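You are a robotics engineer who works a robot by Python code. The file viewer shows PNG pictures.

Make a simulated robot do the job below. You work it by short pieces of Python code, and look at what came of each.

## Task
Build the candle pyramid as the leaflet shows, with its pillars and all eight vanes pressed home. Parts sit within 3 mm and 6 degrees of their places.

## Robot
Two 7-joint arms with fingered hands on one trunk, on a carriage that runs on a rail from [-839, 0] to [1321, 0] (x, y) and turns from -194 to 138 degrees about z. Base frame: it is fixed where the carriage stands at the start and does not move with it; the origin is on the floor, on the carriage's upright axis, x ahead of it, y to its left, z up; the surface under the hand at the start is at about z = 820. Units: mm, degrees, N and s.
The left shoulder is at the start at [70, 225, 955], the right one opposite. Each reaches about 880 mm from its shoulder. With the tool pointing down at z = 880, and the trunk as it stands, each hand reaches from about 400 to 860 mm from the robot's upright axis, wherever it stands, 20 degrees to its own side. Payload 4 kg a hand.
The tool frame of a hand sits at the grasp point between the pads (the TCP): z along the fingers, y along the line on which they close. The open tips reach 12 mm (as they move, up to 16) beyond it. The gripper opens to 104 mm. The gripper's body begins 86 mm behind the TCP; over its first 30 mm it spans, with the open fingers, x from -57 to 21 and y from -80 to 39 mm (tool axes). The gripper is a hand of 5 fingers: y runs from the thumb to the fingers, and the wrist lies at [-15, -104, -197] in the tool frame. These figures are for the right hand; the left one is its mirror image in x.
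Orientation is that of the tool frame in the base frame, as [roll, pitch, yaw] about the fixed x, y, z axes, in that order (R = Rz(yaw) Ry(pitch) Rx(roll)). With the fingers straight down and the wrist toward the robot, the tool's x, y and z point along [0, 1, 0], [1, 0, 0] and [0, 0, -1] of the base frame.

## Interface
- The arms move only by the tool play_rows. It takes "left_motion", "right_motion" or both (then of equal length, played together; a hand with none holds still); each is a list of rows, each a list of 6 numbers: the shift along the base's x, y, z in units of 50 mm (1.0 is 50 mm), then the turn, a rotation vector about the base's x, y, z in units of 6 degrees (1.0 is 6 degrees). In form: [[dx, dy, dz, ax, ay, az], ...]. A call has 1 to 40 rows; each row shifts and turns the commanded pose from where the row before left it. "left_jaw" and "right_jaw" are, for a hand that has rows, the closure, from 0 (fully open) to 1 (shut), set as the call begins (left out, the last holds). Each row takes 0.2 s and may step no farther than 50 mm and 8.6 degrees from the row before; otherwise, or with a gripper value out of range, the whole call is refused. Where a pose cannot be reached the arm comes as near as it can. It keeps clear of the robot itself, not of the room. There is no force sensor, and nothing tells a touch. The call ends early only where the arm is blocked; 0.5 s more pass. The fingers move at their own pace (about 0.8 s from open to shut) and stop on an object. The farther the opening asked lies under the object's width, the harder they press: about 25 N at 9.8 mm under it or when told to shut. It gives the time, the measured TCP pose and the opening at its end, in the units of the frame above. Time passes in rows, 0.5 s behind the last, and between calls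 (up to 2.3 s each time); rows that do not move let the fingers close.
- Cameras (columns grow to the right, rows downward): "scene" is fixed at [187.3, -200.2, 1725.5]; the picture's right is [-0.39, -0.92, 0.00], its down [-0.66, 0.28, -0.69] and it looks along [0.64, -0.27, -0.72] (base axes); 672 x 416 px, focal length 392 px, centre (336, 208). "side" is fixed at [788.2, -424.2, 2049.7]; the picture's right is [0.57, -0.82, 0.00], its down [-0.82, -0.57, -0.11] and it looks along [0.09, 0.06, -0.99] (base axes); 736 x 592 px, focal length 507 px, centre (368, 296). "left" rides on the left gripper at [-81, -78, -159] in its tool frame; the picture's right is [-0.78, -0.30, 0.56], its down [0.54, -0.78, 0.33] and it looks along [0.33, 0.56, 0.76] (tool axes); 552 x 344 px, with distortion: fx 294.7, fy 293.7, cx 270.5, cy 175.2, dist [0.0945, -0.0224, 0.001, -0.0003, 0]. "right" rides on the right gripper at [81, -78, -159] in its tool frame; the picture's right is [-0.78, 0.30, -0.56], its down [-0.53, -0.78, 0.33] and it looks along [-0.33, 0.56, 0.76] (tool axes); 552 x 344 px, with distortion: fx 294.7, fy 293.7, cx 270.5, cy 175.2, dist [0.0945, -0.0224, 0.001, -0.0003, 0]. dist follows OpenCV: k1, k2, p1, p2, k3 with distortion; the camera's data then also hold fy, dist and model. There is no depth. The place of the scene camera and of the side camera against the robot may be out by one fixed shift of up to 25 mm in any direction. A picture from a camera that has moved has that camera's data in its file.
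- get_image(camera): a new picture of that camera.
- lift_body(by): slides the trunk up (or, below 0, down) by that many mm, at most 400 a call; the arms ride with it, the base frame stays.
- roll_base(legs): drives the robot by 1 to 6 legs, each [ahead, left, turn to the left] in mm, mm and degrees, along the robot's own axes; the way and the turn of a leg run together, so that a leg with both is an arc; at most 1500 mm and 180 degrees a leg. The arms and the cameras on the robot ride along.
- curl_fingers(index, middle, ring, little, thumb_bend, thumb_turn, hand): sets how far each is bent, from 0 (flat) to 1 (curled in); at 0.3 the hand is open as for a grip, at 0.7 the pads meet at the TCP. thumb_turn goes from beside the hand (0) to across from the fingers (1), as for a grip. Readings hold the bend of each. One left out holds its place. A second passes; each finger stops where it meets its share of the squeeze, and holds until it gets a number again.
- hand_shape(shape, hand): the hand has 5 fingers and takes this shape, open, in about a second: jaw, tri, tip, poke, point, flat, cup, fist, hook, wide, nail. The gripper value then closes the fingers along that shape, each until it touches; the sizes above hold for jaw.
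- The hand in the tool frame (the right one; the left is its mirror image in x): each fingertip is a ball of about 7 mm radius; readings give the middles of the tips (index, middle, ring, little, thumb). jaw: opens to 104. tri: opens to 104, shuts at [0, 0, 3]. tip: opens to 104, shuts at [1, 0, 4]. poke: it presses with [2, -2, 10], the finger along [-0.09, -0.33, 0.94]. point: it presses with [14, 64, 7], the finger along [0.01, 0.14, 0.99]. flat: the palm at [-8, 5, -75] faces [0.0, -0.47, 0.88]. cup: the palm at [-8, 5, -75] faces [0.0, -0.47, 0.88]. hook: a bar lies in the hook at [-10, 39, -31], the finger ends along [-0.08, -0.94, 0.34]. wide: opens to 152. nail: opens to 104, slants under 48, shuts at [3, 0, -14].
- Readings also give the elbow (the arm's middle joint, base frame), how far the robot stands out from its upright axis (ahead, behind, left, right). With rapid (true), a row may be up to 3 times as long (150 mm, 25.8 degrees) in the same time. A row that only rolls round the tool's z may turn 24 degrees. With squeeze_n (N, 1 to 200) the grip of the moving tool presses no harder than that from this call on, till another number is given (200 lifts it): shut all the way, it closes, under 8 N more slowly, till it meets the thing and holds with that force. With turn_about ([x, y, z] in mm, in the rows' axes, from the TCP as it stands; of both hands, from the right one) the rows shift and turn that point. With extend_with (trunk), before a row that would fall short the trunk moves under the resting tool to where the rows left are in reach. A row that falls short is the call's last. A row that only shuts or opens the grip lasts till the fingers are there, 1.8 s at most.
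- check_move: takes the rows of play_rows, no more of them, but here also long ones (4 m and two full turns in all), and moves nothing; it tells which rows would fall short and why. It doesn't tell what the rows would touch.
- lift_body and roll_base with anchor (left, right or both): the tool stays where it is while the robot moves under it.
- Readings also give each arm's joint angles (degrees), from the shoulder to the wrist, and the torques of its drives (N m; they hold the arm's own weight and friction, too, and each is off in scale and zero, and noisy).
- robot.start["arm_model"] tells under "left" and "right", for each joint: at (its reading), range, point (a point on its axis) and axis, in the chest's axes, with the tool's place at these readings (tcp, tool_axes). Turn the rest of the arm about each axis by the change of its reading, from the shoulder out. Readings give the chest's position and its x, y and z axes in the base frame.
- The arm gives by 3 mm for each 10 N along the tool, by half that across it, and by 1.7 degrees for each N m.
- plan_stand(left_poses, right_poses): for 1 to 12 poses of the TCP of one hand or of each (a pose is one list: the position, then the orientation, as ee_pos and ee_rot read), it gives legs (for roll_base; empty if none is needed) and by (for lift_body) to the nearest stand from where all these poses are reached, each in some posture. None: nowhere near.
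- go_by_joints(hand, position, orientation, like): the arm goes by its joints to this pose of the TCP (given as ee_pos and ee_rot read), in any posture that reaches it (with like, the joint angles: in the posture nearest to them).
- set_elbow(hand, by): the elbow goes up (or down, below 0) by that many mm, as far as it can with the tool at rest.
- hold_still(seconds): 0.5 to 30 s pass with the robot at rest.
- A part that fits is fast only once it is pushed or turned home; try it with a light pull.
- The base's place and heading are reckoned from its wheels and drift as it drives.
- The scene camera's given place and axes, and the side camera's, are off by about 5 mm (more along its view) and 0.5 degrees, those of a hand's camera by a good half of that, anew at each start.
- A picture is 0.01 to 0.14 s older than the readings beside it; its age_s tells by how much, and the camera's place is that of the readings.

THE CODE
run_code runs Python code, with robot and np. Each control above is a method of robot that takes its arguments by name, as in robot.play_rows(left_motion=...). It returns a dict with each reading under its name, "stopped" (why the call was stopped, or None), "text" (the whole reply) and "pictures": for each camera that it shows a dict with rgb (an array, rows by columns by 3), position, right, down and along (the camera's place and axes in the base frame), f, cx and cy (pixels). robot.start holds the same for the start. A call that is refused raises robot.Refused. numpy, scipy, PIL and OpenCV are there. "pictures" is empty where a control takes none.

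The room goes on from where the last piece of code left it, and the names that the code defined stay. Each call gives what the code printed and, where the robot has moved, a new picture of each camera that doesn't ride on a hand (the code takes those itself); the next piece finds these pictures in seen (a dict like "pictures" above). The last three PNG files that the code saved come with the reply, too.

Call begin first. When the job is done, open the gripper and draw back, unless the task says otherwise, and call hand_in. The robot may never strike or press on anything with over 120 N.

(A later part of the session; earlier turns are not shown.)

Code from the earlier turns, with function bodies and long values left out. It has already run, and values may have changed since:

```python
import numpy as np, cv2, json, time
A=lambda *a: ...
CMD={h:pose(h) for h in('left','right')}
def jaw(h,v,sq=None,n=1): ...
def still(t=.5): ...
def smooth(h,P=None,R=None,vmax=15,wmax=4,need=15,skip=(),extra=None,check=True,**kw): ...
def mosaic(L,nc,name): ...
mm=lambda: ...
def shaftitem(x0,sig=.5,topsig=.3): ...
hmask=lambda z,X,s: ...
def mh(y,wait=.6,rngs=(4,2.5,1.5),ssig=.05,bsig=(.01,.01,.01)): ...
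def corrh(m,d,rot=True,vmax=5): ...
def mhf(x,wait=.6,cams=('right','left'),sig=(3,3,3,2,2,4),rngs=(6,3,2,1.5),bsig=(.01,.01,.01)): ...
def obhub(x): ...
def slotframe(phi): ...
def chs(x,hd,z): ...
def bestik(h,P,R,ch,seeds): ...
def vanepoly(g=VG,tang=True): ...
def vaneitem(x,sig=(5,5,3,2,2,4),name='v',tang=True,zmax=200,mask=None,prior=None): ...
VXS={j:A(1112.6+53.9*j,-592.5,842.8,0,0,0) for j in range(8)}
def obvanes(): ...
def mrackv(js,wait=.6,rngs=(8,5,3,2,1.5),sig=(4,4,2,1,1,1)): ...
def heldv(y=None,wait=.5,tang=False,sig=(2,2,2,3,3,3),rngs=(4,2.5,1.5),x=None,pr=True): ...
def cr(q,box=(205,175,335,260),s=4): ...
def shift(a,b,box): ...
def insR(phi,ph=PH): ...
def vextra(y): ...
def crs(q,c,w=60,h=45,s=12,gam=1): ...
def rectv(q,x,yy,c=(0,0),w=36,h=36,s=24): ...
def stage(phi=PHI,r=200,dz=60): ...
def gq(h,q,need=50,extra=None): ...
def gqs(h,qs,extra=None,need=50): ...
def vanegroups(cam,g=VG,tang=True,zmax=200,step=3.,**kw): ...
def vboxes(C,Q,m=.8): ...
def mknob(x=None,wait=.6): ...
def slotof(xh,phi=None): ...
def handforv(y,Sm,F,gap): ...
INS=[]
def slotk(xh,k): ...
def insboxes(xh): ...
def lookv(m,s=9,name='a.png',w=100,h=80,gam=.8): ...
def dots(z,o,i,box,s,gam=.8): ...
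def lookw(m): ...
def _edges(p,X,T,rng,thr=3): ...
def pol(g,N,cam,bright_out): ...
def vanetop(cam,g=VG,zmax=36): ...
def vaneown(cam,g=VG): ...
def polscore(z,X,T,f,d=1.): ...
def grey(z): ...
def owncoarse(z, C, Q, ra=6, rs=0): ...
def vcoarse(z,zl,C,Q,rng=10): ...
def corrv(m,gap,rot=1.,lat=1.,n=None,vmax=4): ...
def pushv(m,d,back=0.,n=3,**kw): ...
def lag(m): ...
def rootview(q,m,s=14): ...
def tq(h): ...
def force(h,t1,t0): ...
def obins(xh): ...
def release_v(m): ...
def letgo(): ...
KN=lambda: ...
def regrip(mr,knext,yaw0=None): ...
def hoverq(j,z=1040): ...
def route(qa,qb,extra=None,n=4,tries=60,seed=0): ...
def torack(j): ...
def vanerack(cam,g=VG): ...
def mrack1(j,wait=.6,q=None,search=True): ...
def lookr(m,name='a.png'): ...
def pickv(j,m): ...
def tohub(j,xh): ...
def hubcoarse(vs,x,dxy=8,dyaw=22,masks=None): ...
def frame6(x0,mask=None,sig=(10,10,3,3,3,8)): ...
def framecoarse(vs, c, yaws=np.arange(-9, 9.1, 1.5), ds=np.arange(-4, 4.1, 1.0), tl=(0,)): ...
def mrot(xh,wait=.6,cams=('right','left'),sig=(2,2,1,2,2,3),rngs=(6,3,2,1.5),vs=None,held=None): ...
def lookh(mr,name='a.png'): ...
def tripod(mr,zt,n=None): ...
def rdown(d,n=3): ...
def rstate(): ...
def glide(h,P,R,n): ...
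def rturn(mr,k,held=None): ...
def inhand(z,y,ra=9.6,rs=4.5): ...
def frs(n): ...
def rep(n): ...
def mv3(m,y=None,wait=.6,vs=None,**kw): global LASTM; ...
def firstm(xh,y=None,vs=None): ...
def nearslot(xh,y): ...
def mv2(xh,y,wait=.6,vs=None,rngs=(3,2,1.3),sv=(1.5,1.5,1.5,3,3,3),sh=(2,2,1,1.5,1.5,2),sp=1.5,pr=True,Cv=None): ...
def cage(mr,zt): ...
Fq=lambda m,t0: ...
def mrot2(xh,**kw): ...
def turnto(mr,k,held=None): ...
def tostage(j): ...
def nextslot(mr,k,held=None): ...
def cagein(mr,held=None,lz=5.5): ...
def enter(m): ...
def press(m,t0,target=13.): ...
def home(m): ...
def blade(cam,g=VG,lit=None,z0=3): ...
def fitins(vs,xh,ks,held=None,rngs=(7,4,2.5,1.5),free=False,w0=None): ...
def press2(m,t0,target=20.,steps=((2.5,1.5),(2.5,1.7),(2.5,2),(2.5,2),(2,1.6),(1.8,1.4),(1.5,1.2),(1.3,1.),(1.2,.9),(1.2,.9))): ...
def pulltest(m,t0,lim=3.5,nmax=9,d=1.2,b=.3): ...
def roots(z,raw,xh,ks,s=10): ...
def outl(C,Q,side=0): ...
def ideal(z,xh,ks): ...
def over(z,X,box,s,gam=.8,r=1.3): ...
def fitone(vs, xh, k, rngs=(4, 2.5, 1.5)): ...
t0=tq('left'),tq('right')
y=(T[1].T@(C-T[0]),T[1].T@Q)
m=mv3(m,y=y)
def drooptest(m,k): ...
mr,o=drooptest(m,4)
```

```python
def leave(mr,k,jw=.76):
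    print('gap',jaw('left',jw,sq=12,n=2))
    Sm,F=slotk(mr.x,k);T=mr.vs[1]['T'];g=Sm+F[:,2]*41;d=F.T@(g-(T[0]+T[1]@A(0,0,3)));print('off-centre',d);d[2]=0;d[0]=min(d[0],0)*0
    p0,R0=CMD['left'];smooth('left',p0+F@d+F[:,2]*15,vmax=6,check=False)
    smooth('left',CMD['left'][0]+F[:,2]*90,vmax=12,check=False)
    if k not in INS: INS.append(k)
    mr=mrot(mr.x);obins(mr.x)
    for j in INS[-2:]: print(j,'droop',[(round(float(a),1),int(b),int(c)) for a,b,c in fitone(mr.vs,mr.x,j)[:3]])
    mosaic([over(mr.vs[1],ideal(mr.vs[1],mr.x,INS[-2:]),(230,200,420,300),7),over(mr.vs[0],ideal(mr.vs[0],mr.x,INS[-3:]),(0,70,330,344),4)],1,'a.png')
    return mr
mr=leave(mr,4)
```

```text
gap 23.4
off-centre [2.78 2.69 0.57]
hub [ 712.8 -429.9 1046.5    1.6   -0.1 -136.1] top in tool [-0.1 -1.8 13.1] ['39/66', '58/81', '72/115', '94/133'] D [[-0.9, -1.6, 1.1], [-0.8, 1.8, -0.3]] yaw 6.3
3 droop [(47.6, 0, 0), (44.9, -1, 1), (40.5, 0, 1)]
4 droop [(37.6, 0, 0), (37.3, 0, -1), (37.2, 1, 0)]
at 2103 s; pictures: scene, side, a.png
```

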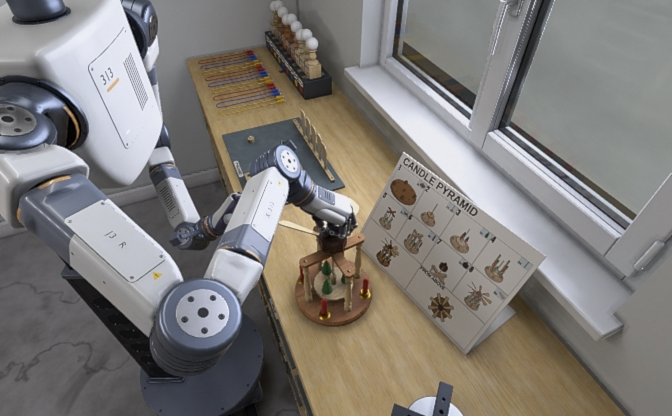

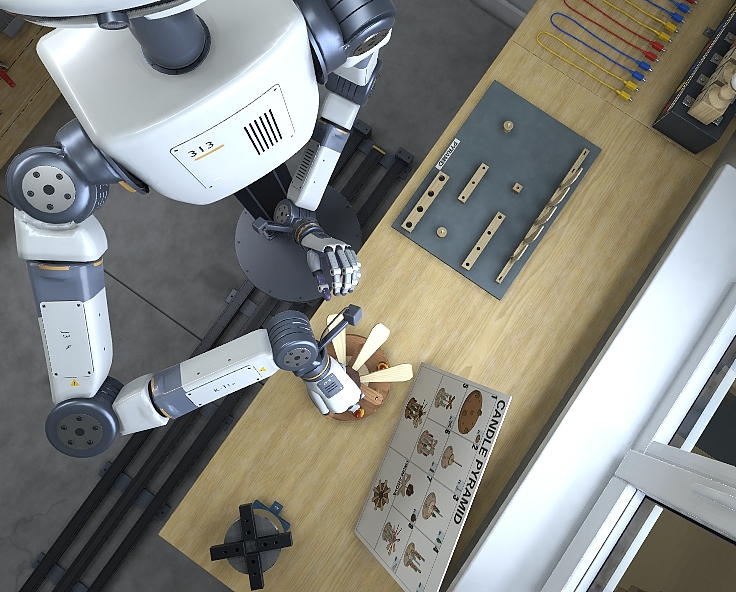

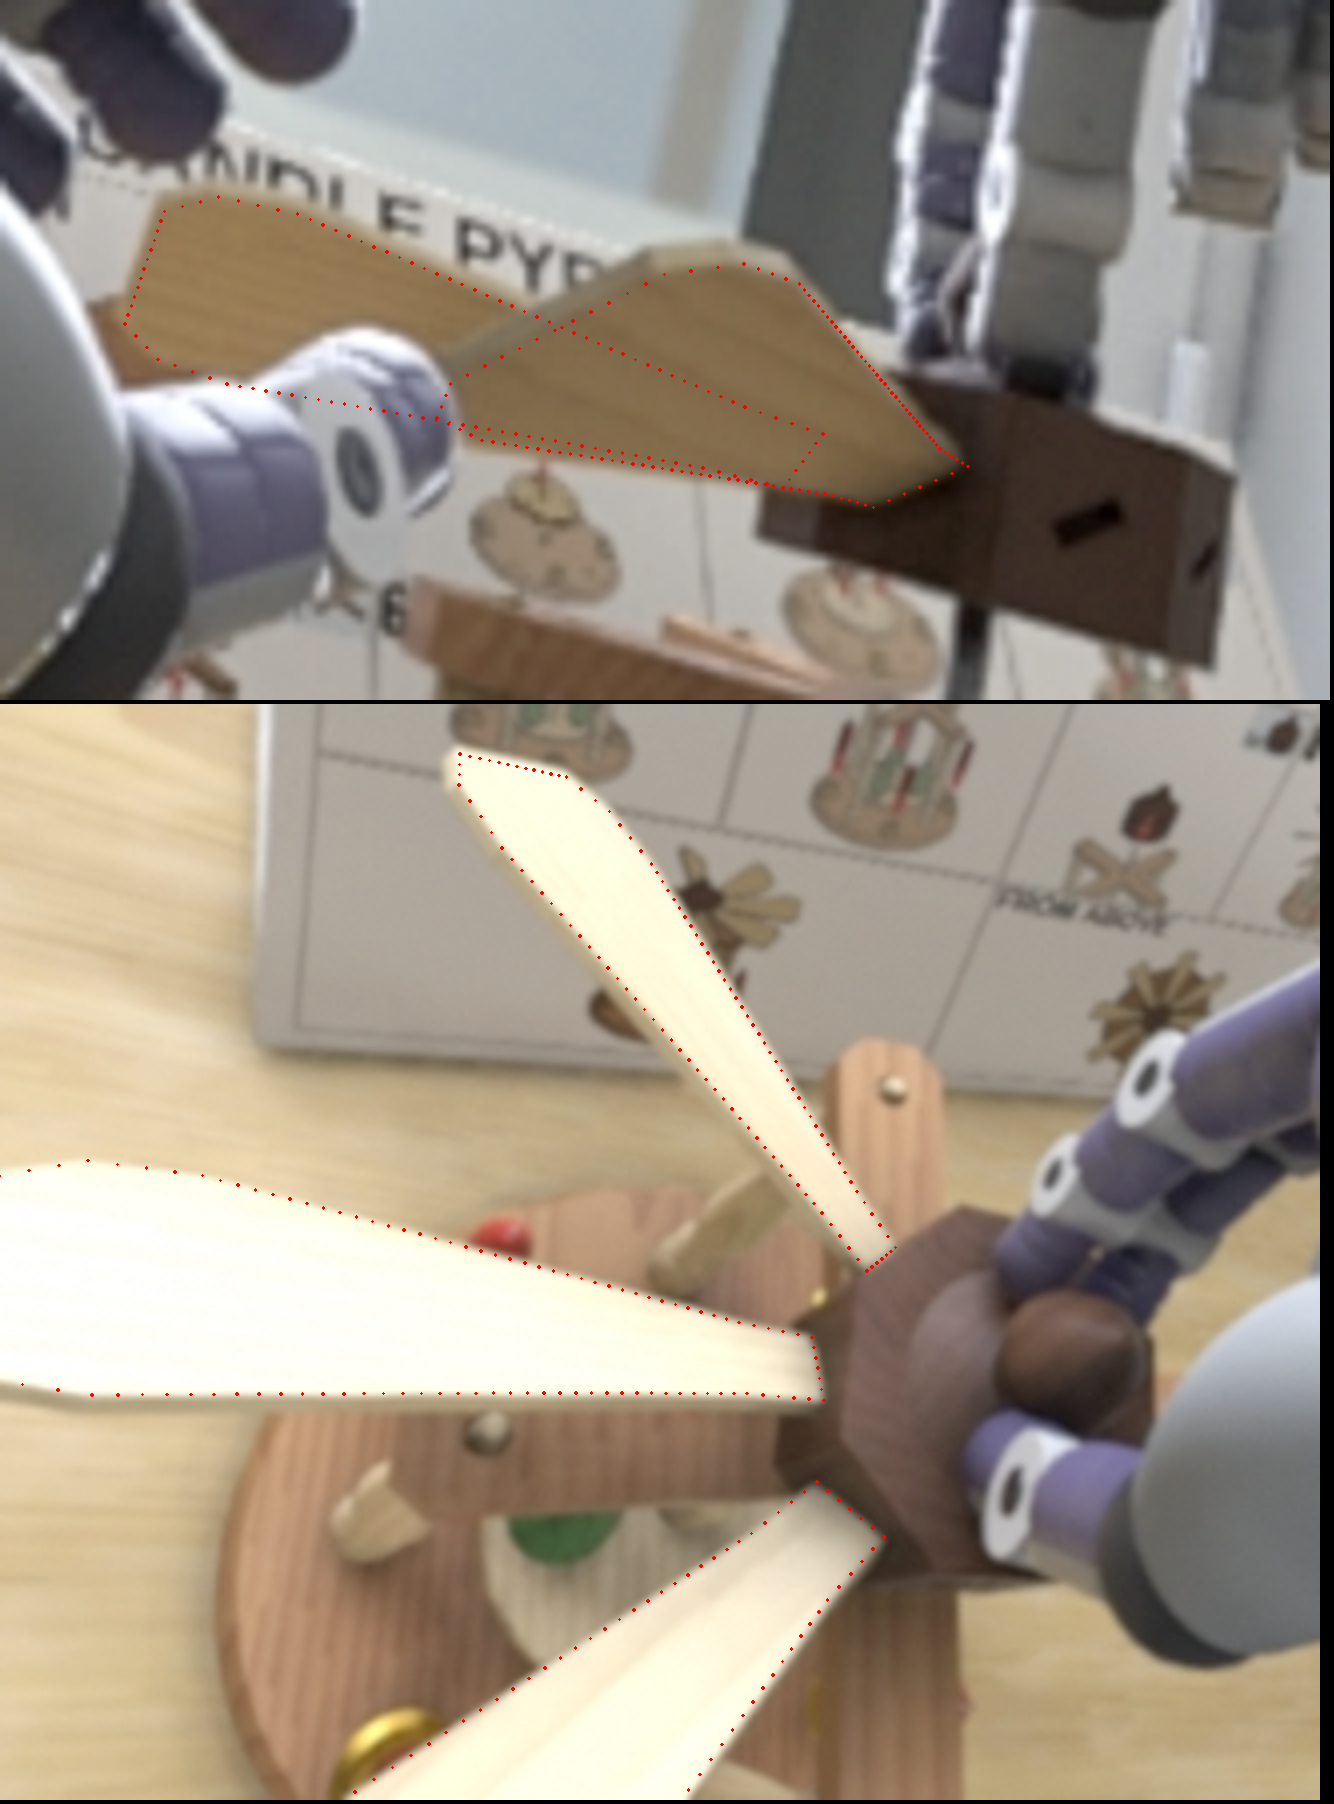

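```python
print(INS,list(VXS))
j=5;torack(j);mk1=mrack1(j);q=pickv(j,mk1)
```

```text
[2, 3, 4] [1, 2, 3, 4, 5]
left pos [1026.1 -358.5 1153.7] rot [ 89.7  30.1 -71.9] gap 23.4 q [-20.  66. -49. 120.  49.  72.   9.] (np.float64(163.5), 'krack')
route [ 13.  85. -63. 113.  56.  23.  28.] ((np.float64(102.6), 'v1'), (np.float64(72.1), 'v1'), 171, 287, 1034, 1028)
jpath (np.float64(162.1), 'krack') 171 1097
left pos [1012.9 -398.9 1095.9] rot [113.1  28.6 -70.7] gap 23.4 q [ -9.  73. -52. 116.  50.  52.  18.] None elbow [1452.3, -260.5, 1282.4]
jpath (np.float64(148.8), 'v1') 181 1049
left pos [1047.3 -458.  1049.2] rot [137.4  25.3 -60.4] gap 23.4 q [  6.  81. -60. 114.  54.  32.  24.] None elbow [1456.6, -291.1, 1328.6]
jpath (np.float64(77.5), 'v1') 241 1028
left pos [1132.2 -526.  1029.1] rot [158.2  19.  -44.1] gap 23.4 q [ 11.  89. -57. 111.  54.  13.  34.] None elbow [1462.6, -287.3, 1381.0]
jpath (np.float64(74.3), 'v1') 332 1029
left pos [1249.8 -579.7 1042.7] rot [172.5   9.3 -23.5] gap 23.4 q [ 32.  97. -71. 108.  59.  -7.  39.] None elbow [1475.0, -267.2, 1420.9]
jpath (np.float64(86.1), 'v3') 375 1044
left pos [1380.9 -591.6 1085.3] rot [-179.9    0.2    0.2] gap 23.4 q [ 42. 106. -74. 105.  63. -26.  47.] None elbow [1479.5, -229.3, 1453.4]
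5 [1382.19 -592.08  842.82    0.27    0.52    0.05] ['37/53'] in tool [  0.97  -0.11 142.43]
5 [1381.63 -592.2   842.91    0.45    0.42   -0.53] ['40/51'] in tool [ 0.32 -0.31 82.1 ]
5 [1381.25 -591.33  843.04    0.64    0.54   -1.05] ['41/47'] in tool [ 0.53 -1.36 44.88]
last correction [-0.46  0.28  0.08]
gap 0.0
at 2129 s; pictures: scene, side, a.png
```

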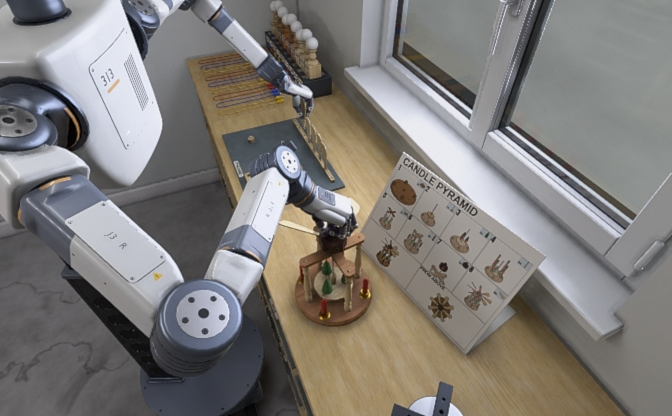

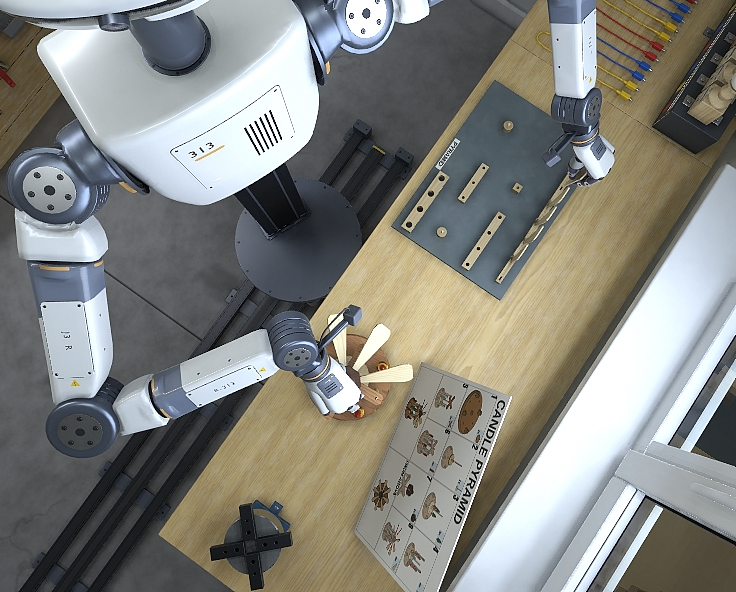

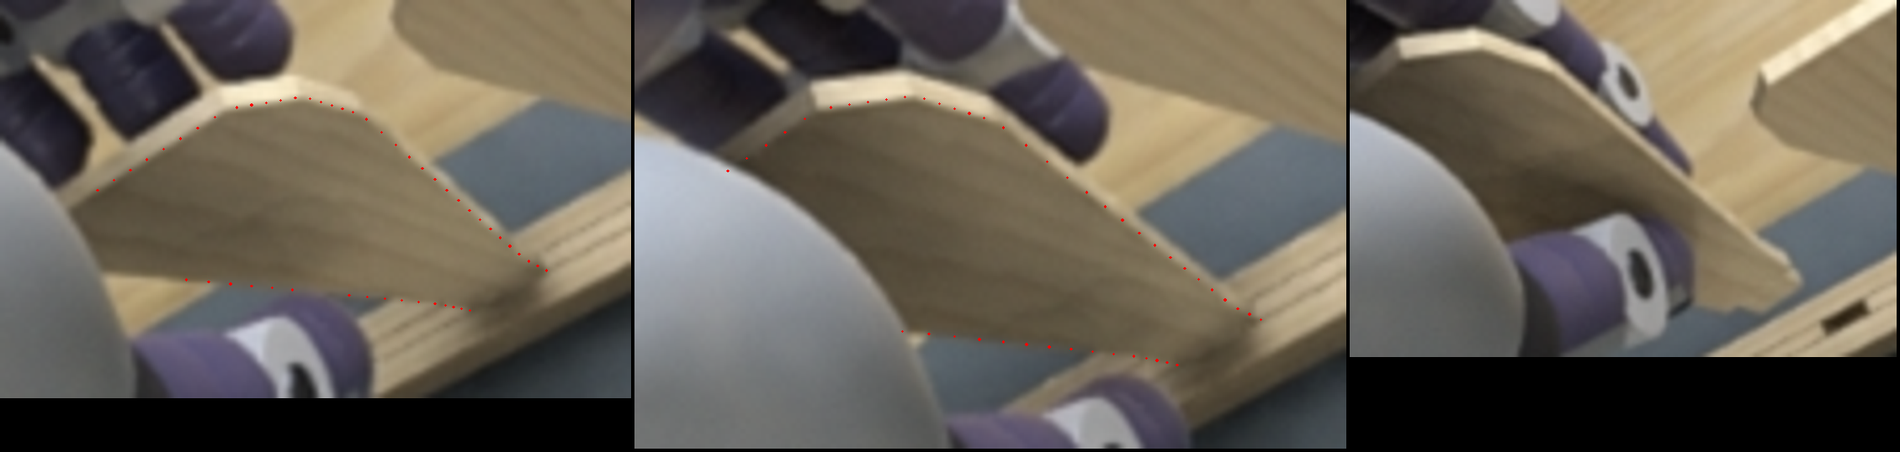

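```python
y,im=tostage(j);mr=mrot2(mr.x,held=y);lookh(mr)
```

```text
route [ 16.  81. -34. 109.  38.  23.  26.] ((np.float64(82.6), 'v4'), (np.float64(133.6), 'w3_4'), 292, 159, 1084, 1149)
jpath (np.float64(81.8), 'v4') 366 1084
left pos [1219.4 -659.5 1130. ] rot [158.6   1.8 -29.9] gap 0.0 q [ 42.  94. -67. 106.  53.  -7.  37.] None elbow [1469.7, -276.5, 1416.0]
jpath (np.float64(141.5), 'sill') 313 1130
left pos [1086.4 -652.4 1209.4] rot [134.2  -4.1 -52.5] gap 0.0 q [ 31.  87. -52. 109.  46.  14.  28.] None elbow [1457.7, -298.5, 1376.5]
jpath (np.float64(152.6), 'leaf') 231 1202
left pos [1017.8 -571.3 1204. ] rot [117.4  -2.7 -66.2] gap 0.0 q [  9.  78. -38. 111.  41.  33.  22.] None elbow [1448.9, -298.6, 1321.5]
jpath (np.float64(142.1), 'w3_4') 163 1158
left pos [1002.1 -449.2 1157.8] rot [104.5  12.9 -73.5] gap 0.0 q [ -5.  72. -44. 115.  45.  53.  16.] None elbow [1450.5, -273.3, 1282.5]
jpath (np.float64(137.0), 'w3_4') 161 1151
left pos [1024.8 -359.1 1151.2] rot [ 90.1  30.1 -71.9] gap 0.0 q [-19.  66. -51. 119.  50.  72.   9.] None elbow [1451.7, -224.7, 1252.5]
left pos [ 866.3 -298.  1032.7] rot [ 84.8  36.8 -50.6] gap 0.0 q [-15.  16. -59.  86.  43.  82.  -9.] (np.float64(54.9), 'w4_4')
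own search [32.76 -3.6   0.6   3.    0.75]
in hand [ 0.2 -1.4 43.6] [ 0.8 -0.6 -0.5] {'l0v': '48/56'}
hub [ 712.6 -431.1 1046.7    1.9   -1.5 -137.4] top in tool [ 0.7 -0.6 12.3] ['45/74', '76/101', '67/112', '74/131'] D [[-1.5, -0.9, 0.8], [-0.9, 2.0, -0.2]] yaw 6.3
at 2144 s; pictures: scene, side, a.png
```

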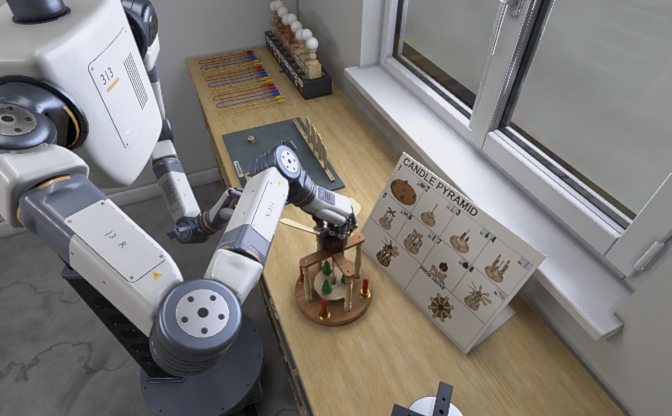

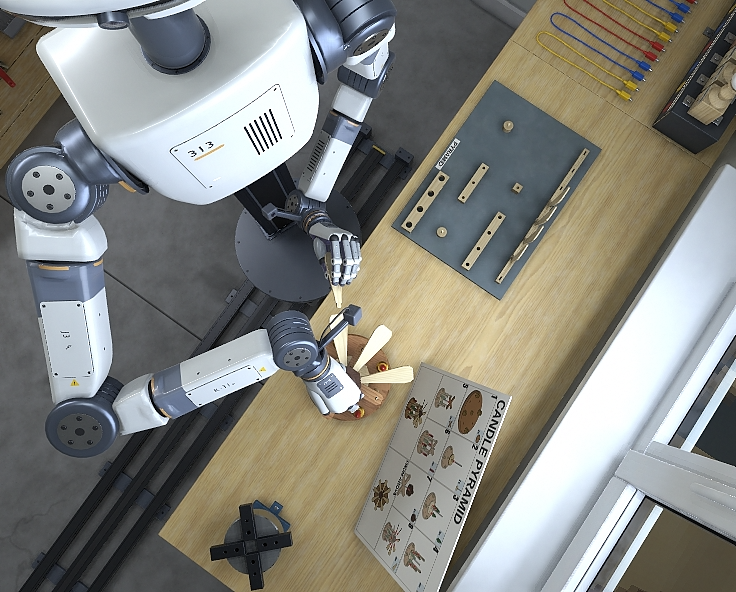

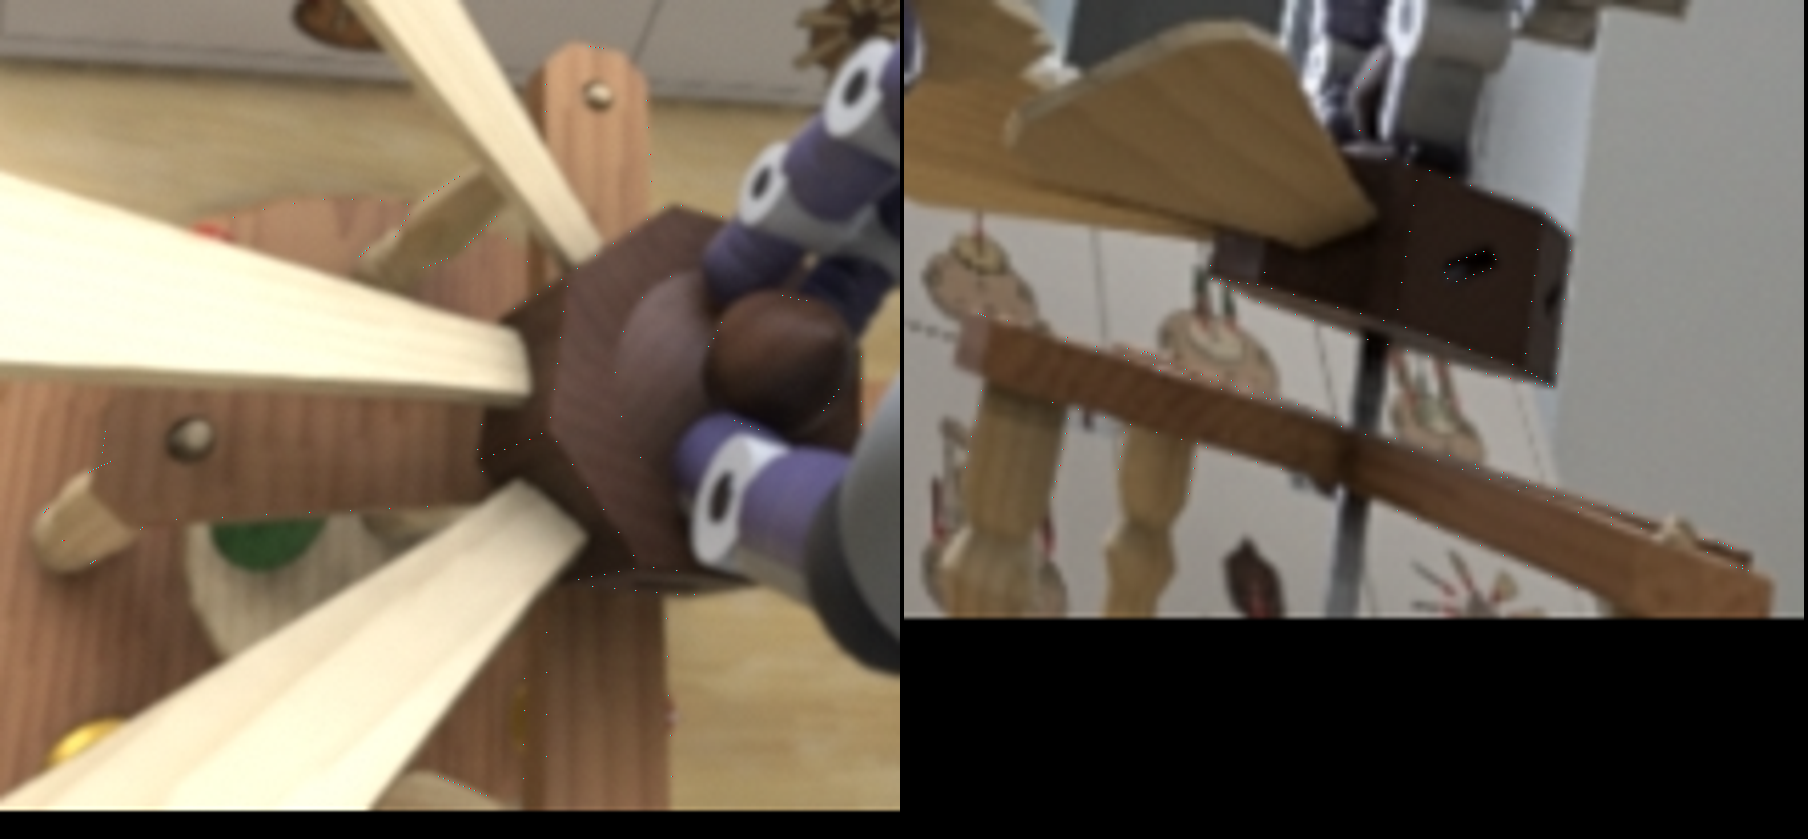

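```python
mr=nextslot(mr,5,y);lookh(mr)
```

```text
hub [ 714.1 -430.4 1046.7    0.4    3.7 -134.8] top in tool [ 2.3  0.8 16.3] ['63/101', '73/85', '113/191', '78/133'] D [[-1.8, -0.8, -0.3], [-0.7, 1.3, -0.9]] yaw 6.3
hub [ 714.  -430.  1046.7   -0.8    1.6 -134.7] top in tool [ 2.   0.8 10.1] ['43/90', '69/85', '102/188', '73/132'] D [[-1.6, -0.7, -0.5], [-0.5, 2.4, -1.3]] yaw 6.3
turn -50.32535032858692
hub [ 712.9 -429.5 1046.7    0.6    1.3 -181.4] top in tool [ 0.8 -1.  10.9] ['46/90', '97/138', '88/135', '87/133'] D [[-1.2, 0.0, 0.3], [-0.7, 1.6, -0.6]] yaw 6.2
slot az 43.6 right pos [ 712.9 -430.  1057.1] rot [-180.    -0.5  -25.5] gap 30.0 q [ 59.  35. -83. 118.  26. -88.  85.] lag [-0.17 -3.08  3.57]
at 2158 s; pictures: scene, side, a.png
```

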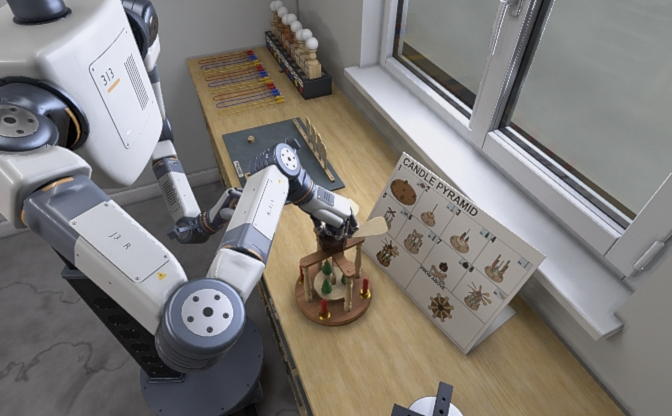

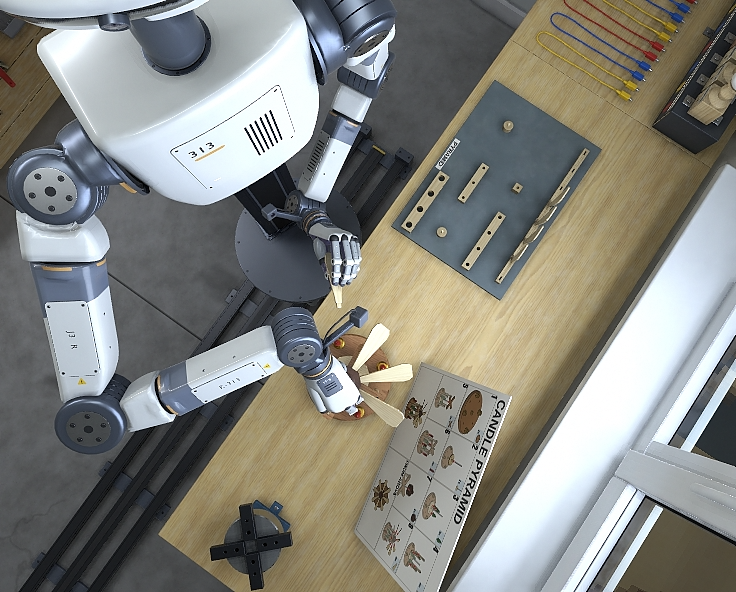

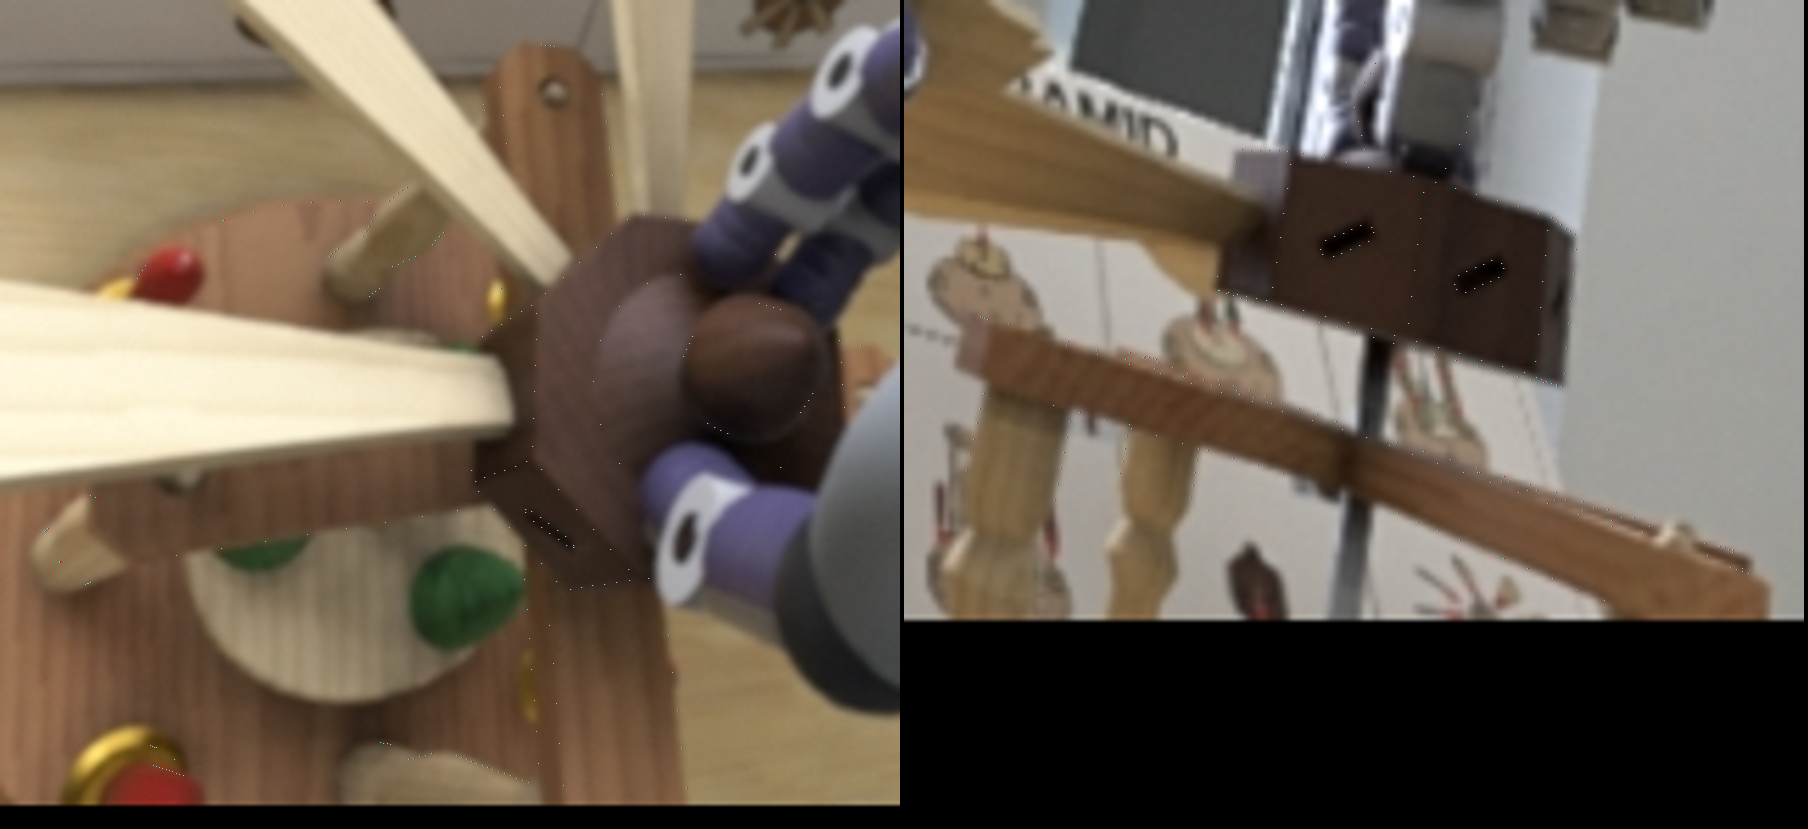

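```python
mr=cagein(mr,y);m=nearslot(mr.x,y);lookv(m)
```

```text
gap 18.6 [  8.5  13.7   3.7  -9.5  14.3   2.    0.1 -14.    1.8]
lag 5.467073330736184
hub [ 712.4 -430.6 1046.7    2.2   -1.5 -181.3] top in tool [ 1.1 -0.7 13.2] ['54/85', '99/135', '95/142', '80/130'] D [[-1.8, -0.3, 0.7], [-0.5, 2.0, -0.3]] yaw 6.2
lag [-0.47 -2.18  5.67]
left pos [ 823.5 -324.8 1040.6] rot [ 92.4  35.1 -44. ] gap 0.0 q [-14.  11. -56.  89.  46.  72. -18.] (np.float64(70.5), 'w4_4')
final clearances [(12.0, 'xa'), (17.6, 'w4_4'), (21.2, 'PP0')]
search [35.18  0.6  -0.   -0.75  0.  ] [32.41  0.    0.5 ]
2165.5 e [ 0.97  0.85 15.31] rot [ 0.3 -0.4 -1.1] | hub [ 714.4 -429.6 1046.3    2.6   -1.8 -181.3] y [-0.1 -1.9 43.1] [ 1.  -0.4  0.6] ['49/86', '91/118', '41/42', '42/56']
at 2166 s; pictures: scene, side, a.png
```

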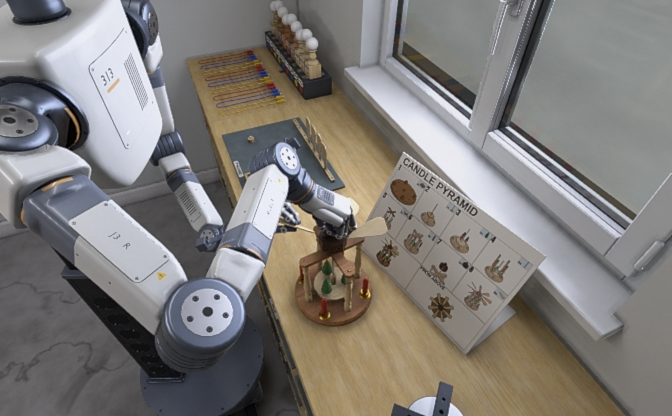

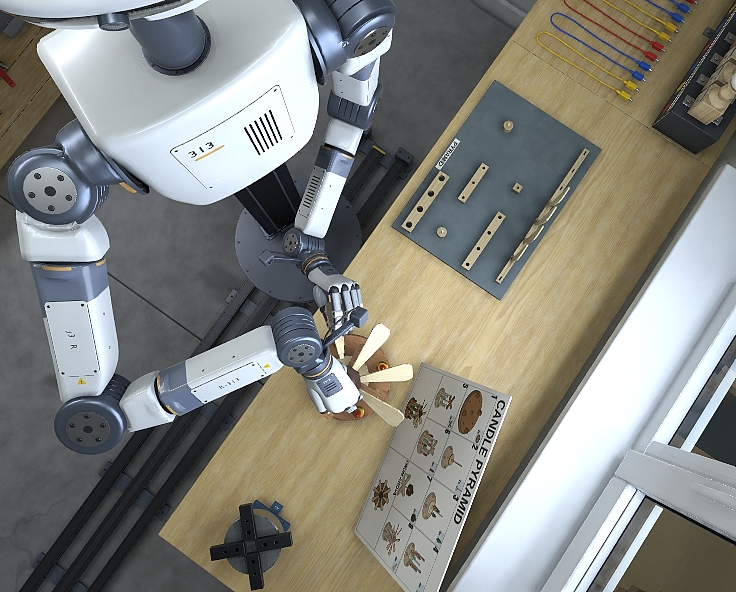

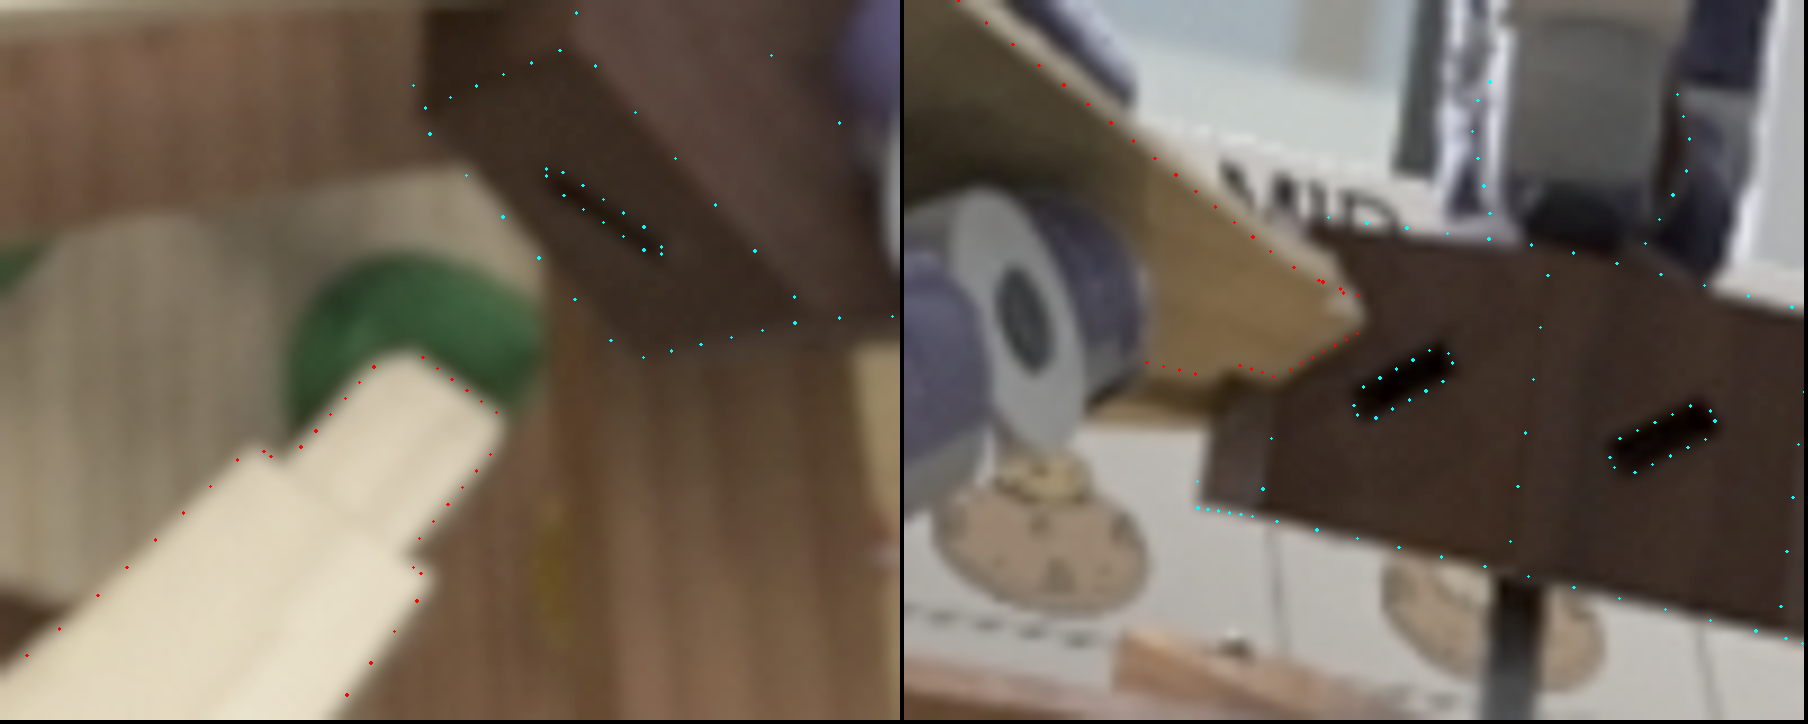

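```python
m,ok=enter(m);print(ok);lookv(m)
```

```text
2167.2 e [0.2  0.25 7.32] rot [-0.3 -0.2 -0.7] | hub [ 714.4 -429.5 1045.9    2.8   -1.9 -181.3] y [ 0.5 -1.2 45. ] [ 1.4 -0.6  0.9] ['51/83', '86/111', '46/48', '45/56']
2168.7 e [-0.6  -0.58  1.93] rot [-0.2  0.1 -0.5] | hub [ 713.8 -430.2 1046.1    2.9   -1.8 -181.3] y [ 0.8 -0.7 45.7] [ 1.5 -0.7  1.2] ['44/73', '83/103', '47/51', '43/56']
2170.4 e [-0.07 -0.59 -2.58] rot [-0.3  0.6 -0.1] | hub [ 713.8 -431.  1046.3    3.    -1.8 -181.3] y [ 1.3 -1.4 45.9] [ 1.8 -0.   1.2] ['41/67', '85/101', '42/45', '40/48']
    lagL [0.21 0.33 1.13] lagR [ 2.21  5.93 -2.05] hub [ 713.77 -431.03]
True
at 2170 s; pictures: scene, side, a.png
```

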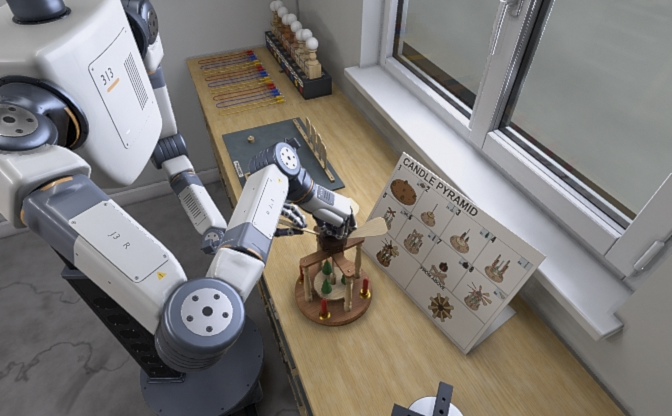

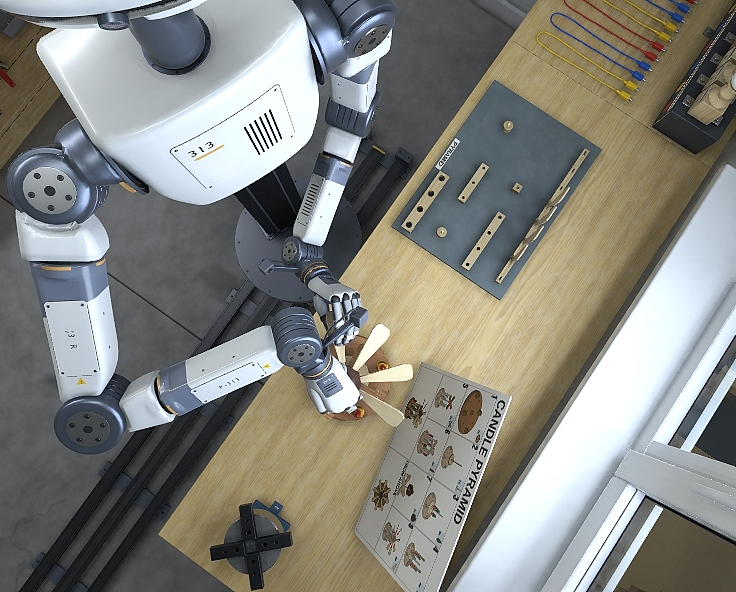

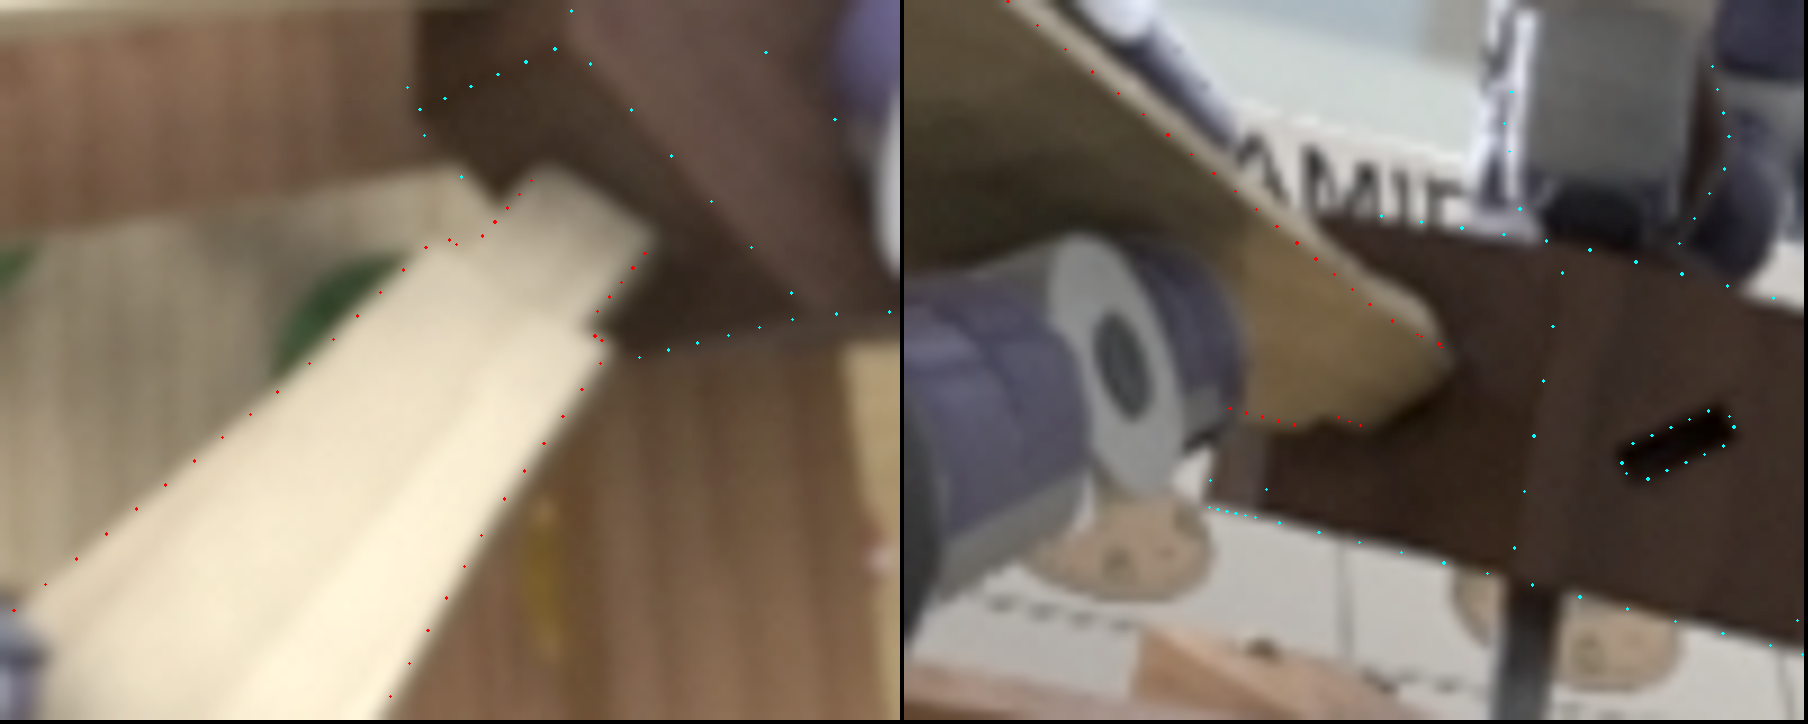

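```python
def home2(m,target=8.5):
    t0=tq('left'),tq('right');ims=[]
    if m.e[2]>-6.5:
        corrv(m,-7.5,rot=.5,lat=0,n=3);m=mv3(m);print('    F',*Fq(m,t0))
        if m.e[2]>-5.5: print('does not slide in',lag(m));return m,False
    rdown(1.);ims.append(rootview(m.raw[0],m,10));x0=m.x.copy();dl=dr=0
    corrv(m,min(-11,m.e[2]-.5),rot=.6,lat=0,n=3);m=mv3(m);print('    F',*Fq(m,t0));ims.append(rootview(m.raw[0],m,10))
    for d,b in ((2,1),(2,1.5),(1.8,1.4),(1.5,1.2),(1.3,1.),(1.2,.9),(1.2,.9)):
        if np.abs(m.w[:2]).max()>1.2: corrv(m,m.e[2],rot=.6,lat=0,n=2)
        pushv(m,d,b,n=3);dl+=d;dr+=b
        try: m=mv3(m,wait=.5)
        except RuntimeError: pushv(m,-dl*.7,-dr*.8,n=4);raise
        f=Fq(m,t0);print('    F',*f);ims.append(rootview(m.raw[0],m,10))
        if np.linalg.norm(m.x[:2]-x0[:2])>5.5 or abs(m.x[5]-x0[5])>6: print('hub gives way');break
        if -f[0][2]>target: break
    pushv(m,-dl*.7,-dr*.9,n=4);m=mv3(m);print('    eased F',*Fq(m,t0),lag(m))
    if np.abs(m.w[:2]).max()>1.2: corrv(m,m.e[2],rot=.6,lat=0,n=2);m=mv3(m);print('    F',*Fq(m,t0))
    ims.append(rootview(m.raw[0],m,10));mosaic(ims,4,'b.png');return m,True
def letgo(m):
    print('gap',jaw('left',.86,sq=12,n=3));mr,o=drooptest(m,m.k)
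    mosaic([over(mr.vs[1],ideal(mr.vs[1],mr.x,[m.k]),(190,180,360,280),6),over(mr.vs[0],ideal(mr.vs[0],mr.x,[m.k]),(100,244,270,344),6)],2,'a.png');return mr,o
m,ok=home2(m)
if ok: mr,o=letgo(m)
```

```text
2172.0 e [ 0.4  -0.6  -7.73] rot [-0.5 -0.5 -0.9] | hub [ 713.7 -431.6 1046.1    3.3   -1.3 -181.2] y [ 0.6 -1.4 46. ] [ 1.7 -1.1  1.4] ['39/65', '78/98', '33/39', '40/45']
    F [ 0.08  0.1  -0.01] [-0.08  0.23  0.21]
2174.4 e [  0.24  -0.46 -11.02] rot [-0.6 -0.4 -0.3] | hub [ 713.3 -431.6 1046.1    3.4   -1.2 -180.7] y [ 0.7 -1.8 45.9] [ 2.2 -1.   1.1] ['40/66', '82/96', '33/33', '40/43']
    F [ 1.02  0.89 -1.1 ] [0.1  0.19 0.91]
2175.8 e [  0.18  -0.34 -11.26] rot [-0.8 -0.4 -0.4] | hub [ 713.3 -431.8 1045.9    3.6   -0.7 -180.2] y [ 0.2 -2.1 44. ] [ 1.9 -0.4  0.7] ['42/69', '77/92', '30/32', '41/43']
    F [ 0.1   1.17 -3.52] [ 0.36 -0.79  3.59]
2177.2 e [  0.21  -0.26 -11.17] rot [-0.8 -0.4 -0.7] | hub [ 712.9 -432.2 1045.8    3.9   -0.6 -180. ] y [ 0.3 -2.1 43.6] [ 1.9 -0.3  0.7] ['43/67', '78/93', '31/32', '40/43']
    F [-0.04  0.62 -5.86] [-1.37 -0.27  5.44]
2178.8 e [  0.19  -0.25 -11.15] rot [-0.8 -0.4 -0.5] | hub [ 712.8 -432.2 1045.7    3.7   -0.6 -180. ] y [ 0.4 -2.  43.4] [ 1.9 -0.2  0.7] ['37/67', '76/92', '30/31', '40/42']
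    F [ 0.29  0.49 -7.09] [-2.8  -1.17  6.39]
2180.6 e [  0.35  -0.64 -11.67] rot [-1.2 -0.8 -0.2] | hub [ 713.2 -430.6 1045.5    3.1   -1.2 -181.8] y [ 0.9 -1.3 38.6] [ 3.4 -2.2  1.3] ['40/66', '77/93', '24/29', '38/41']
    F [ 0.66  0.69 -5.29] [-0.51 -1.7   5.04]
2183.0 e [  0.26   0.04 -11.24] rot [-0.6 -0.5 -1. ] | hub [ 714.  -430.2 1045.9    3.7   -1.2 -180. ] y [ 1.  -1.1 36.7] [ 2.3 -0.6  1.6] ['45/68', '78/89', '21/26', '37/40']
    F [ 0.69  0.64 -4.42] [-3.29 -1.75  4.57]
2184.7 e [  0.17   0.07 -11.27] rot [-0.6 -0.5 -0.9] | hub [ 714.5 -429.6 1046.     3.4   -1.  -180. ] y [ 0.9 -1.  36.4] [ 2.  -0.8  1.5] ['44/65', '81/90', '21/25', '36/38']
    F [ 0.43  0.06 -6.7 ] [-2.52 -2.73  6.14]
2186.3 e [  0.3   -0.23 -11.41] rot [-0.6 -0.8 -0.3] | hub [ 714.2 -429.8 1046.1    2.5   -1.1 -180.1] y [ 1.1 -0.8 36.4] [ 1.5 -1.5  1.7] ['44/66', '77/89', '20/22', '34/37']
    F [ 0.86  0.54 -8.73] [-2.79 -1.8   8.29]
2188.2 e [  0.31   0.15 -10.93] rot [-0.2 -0.8 -1.1] | hub [ 715.  -428.9 1046.2    3.7   -1.5 -181.4] y [ 0.6 -1.4 36.9] [ 2.7 -1.9  1.8] ['36/65', '78/90', '22/23', '36/40']
    eased F [ 0.52 -0.3   2.95] [ 0.16  0.17 -2.82] lagL [ 0.89  0.37 -1.95] lagR [ 1.57  5.83 -2.12] hub [ 714.96 -428.91]
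gap 14.5
hub [ 712.6 -429.9 1046.4    1.1   -0.4 -180.7] top in tool [ 0.3 -2.5 13.2] ['37/64', '72/84', '65/89', '89/107'] D [[-2.1, -1.2, 0.8], [-1.1, 0.3, -0.4]] yaw 6.4
droop [(41.9, 0, 1), (41.1, 0, 0), (40.5, -1, 0)]
at 2190 s; pictures: scene, side, b.png, a.png
```

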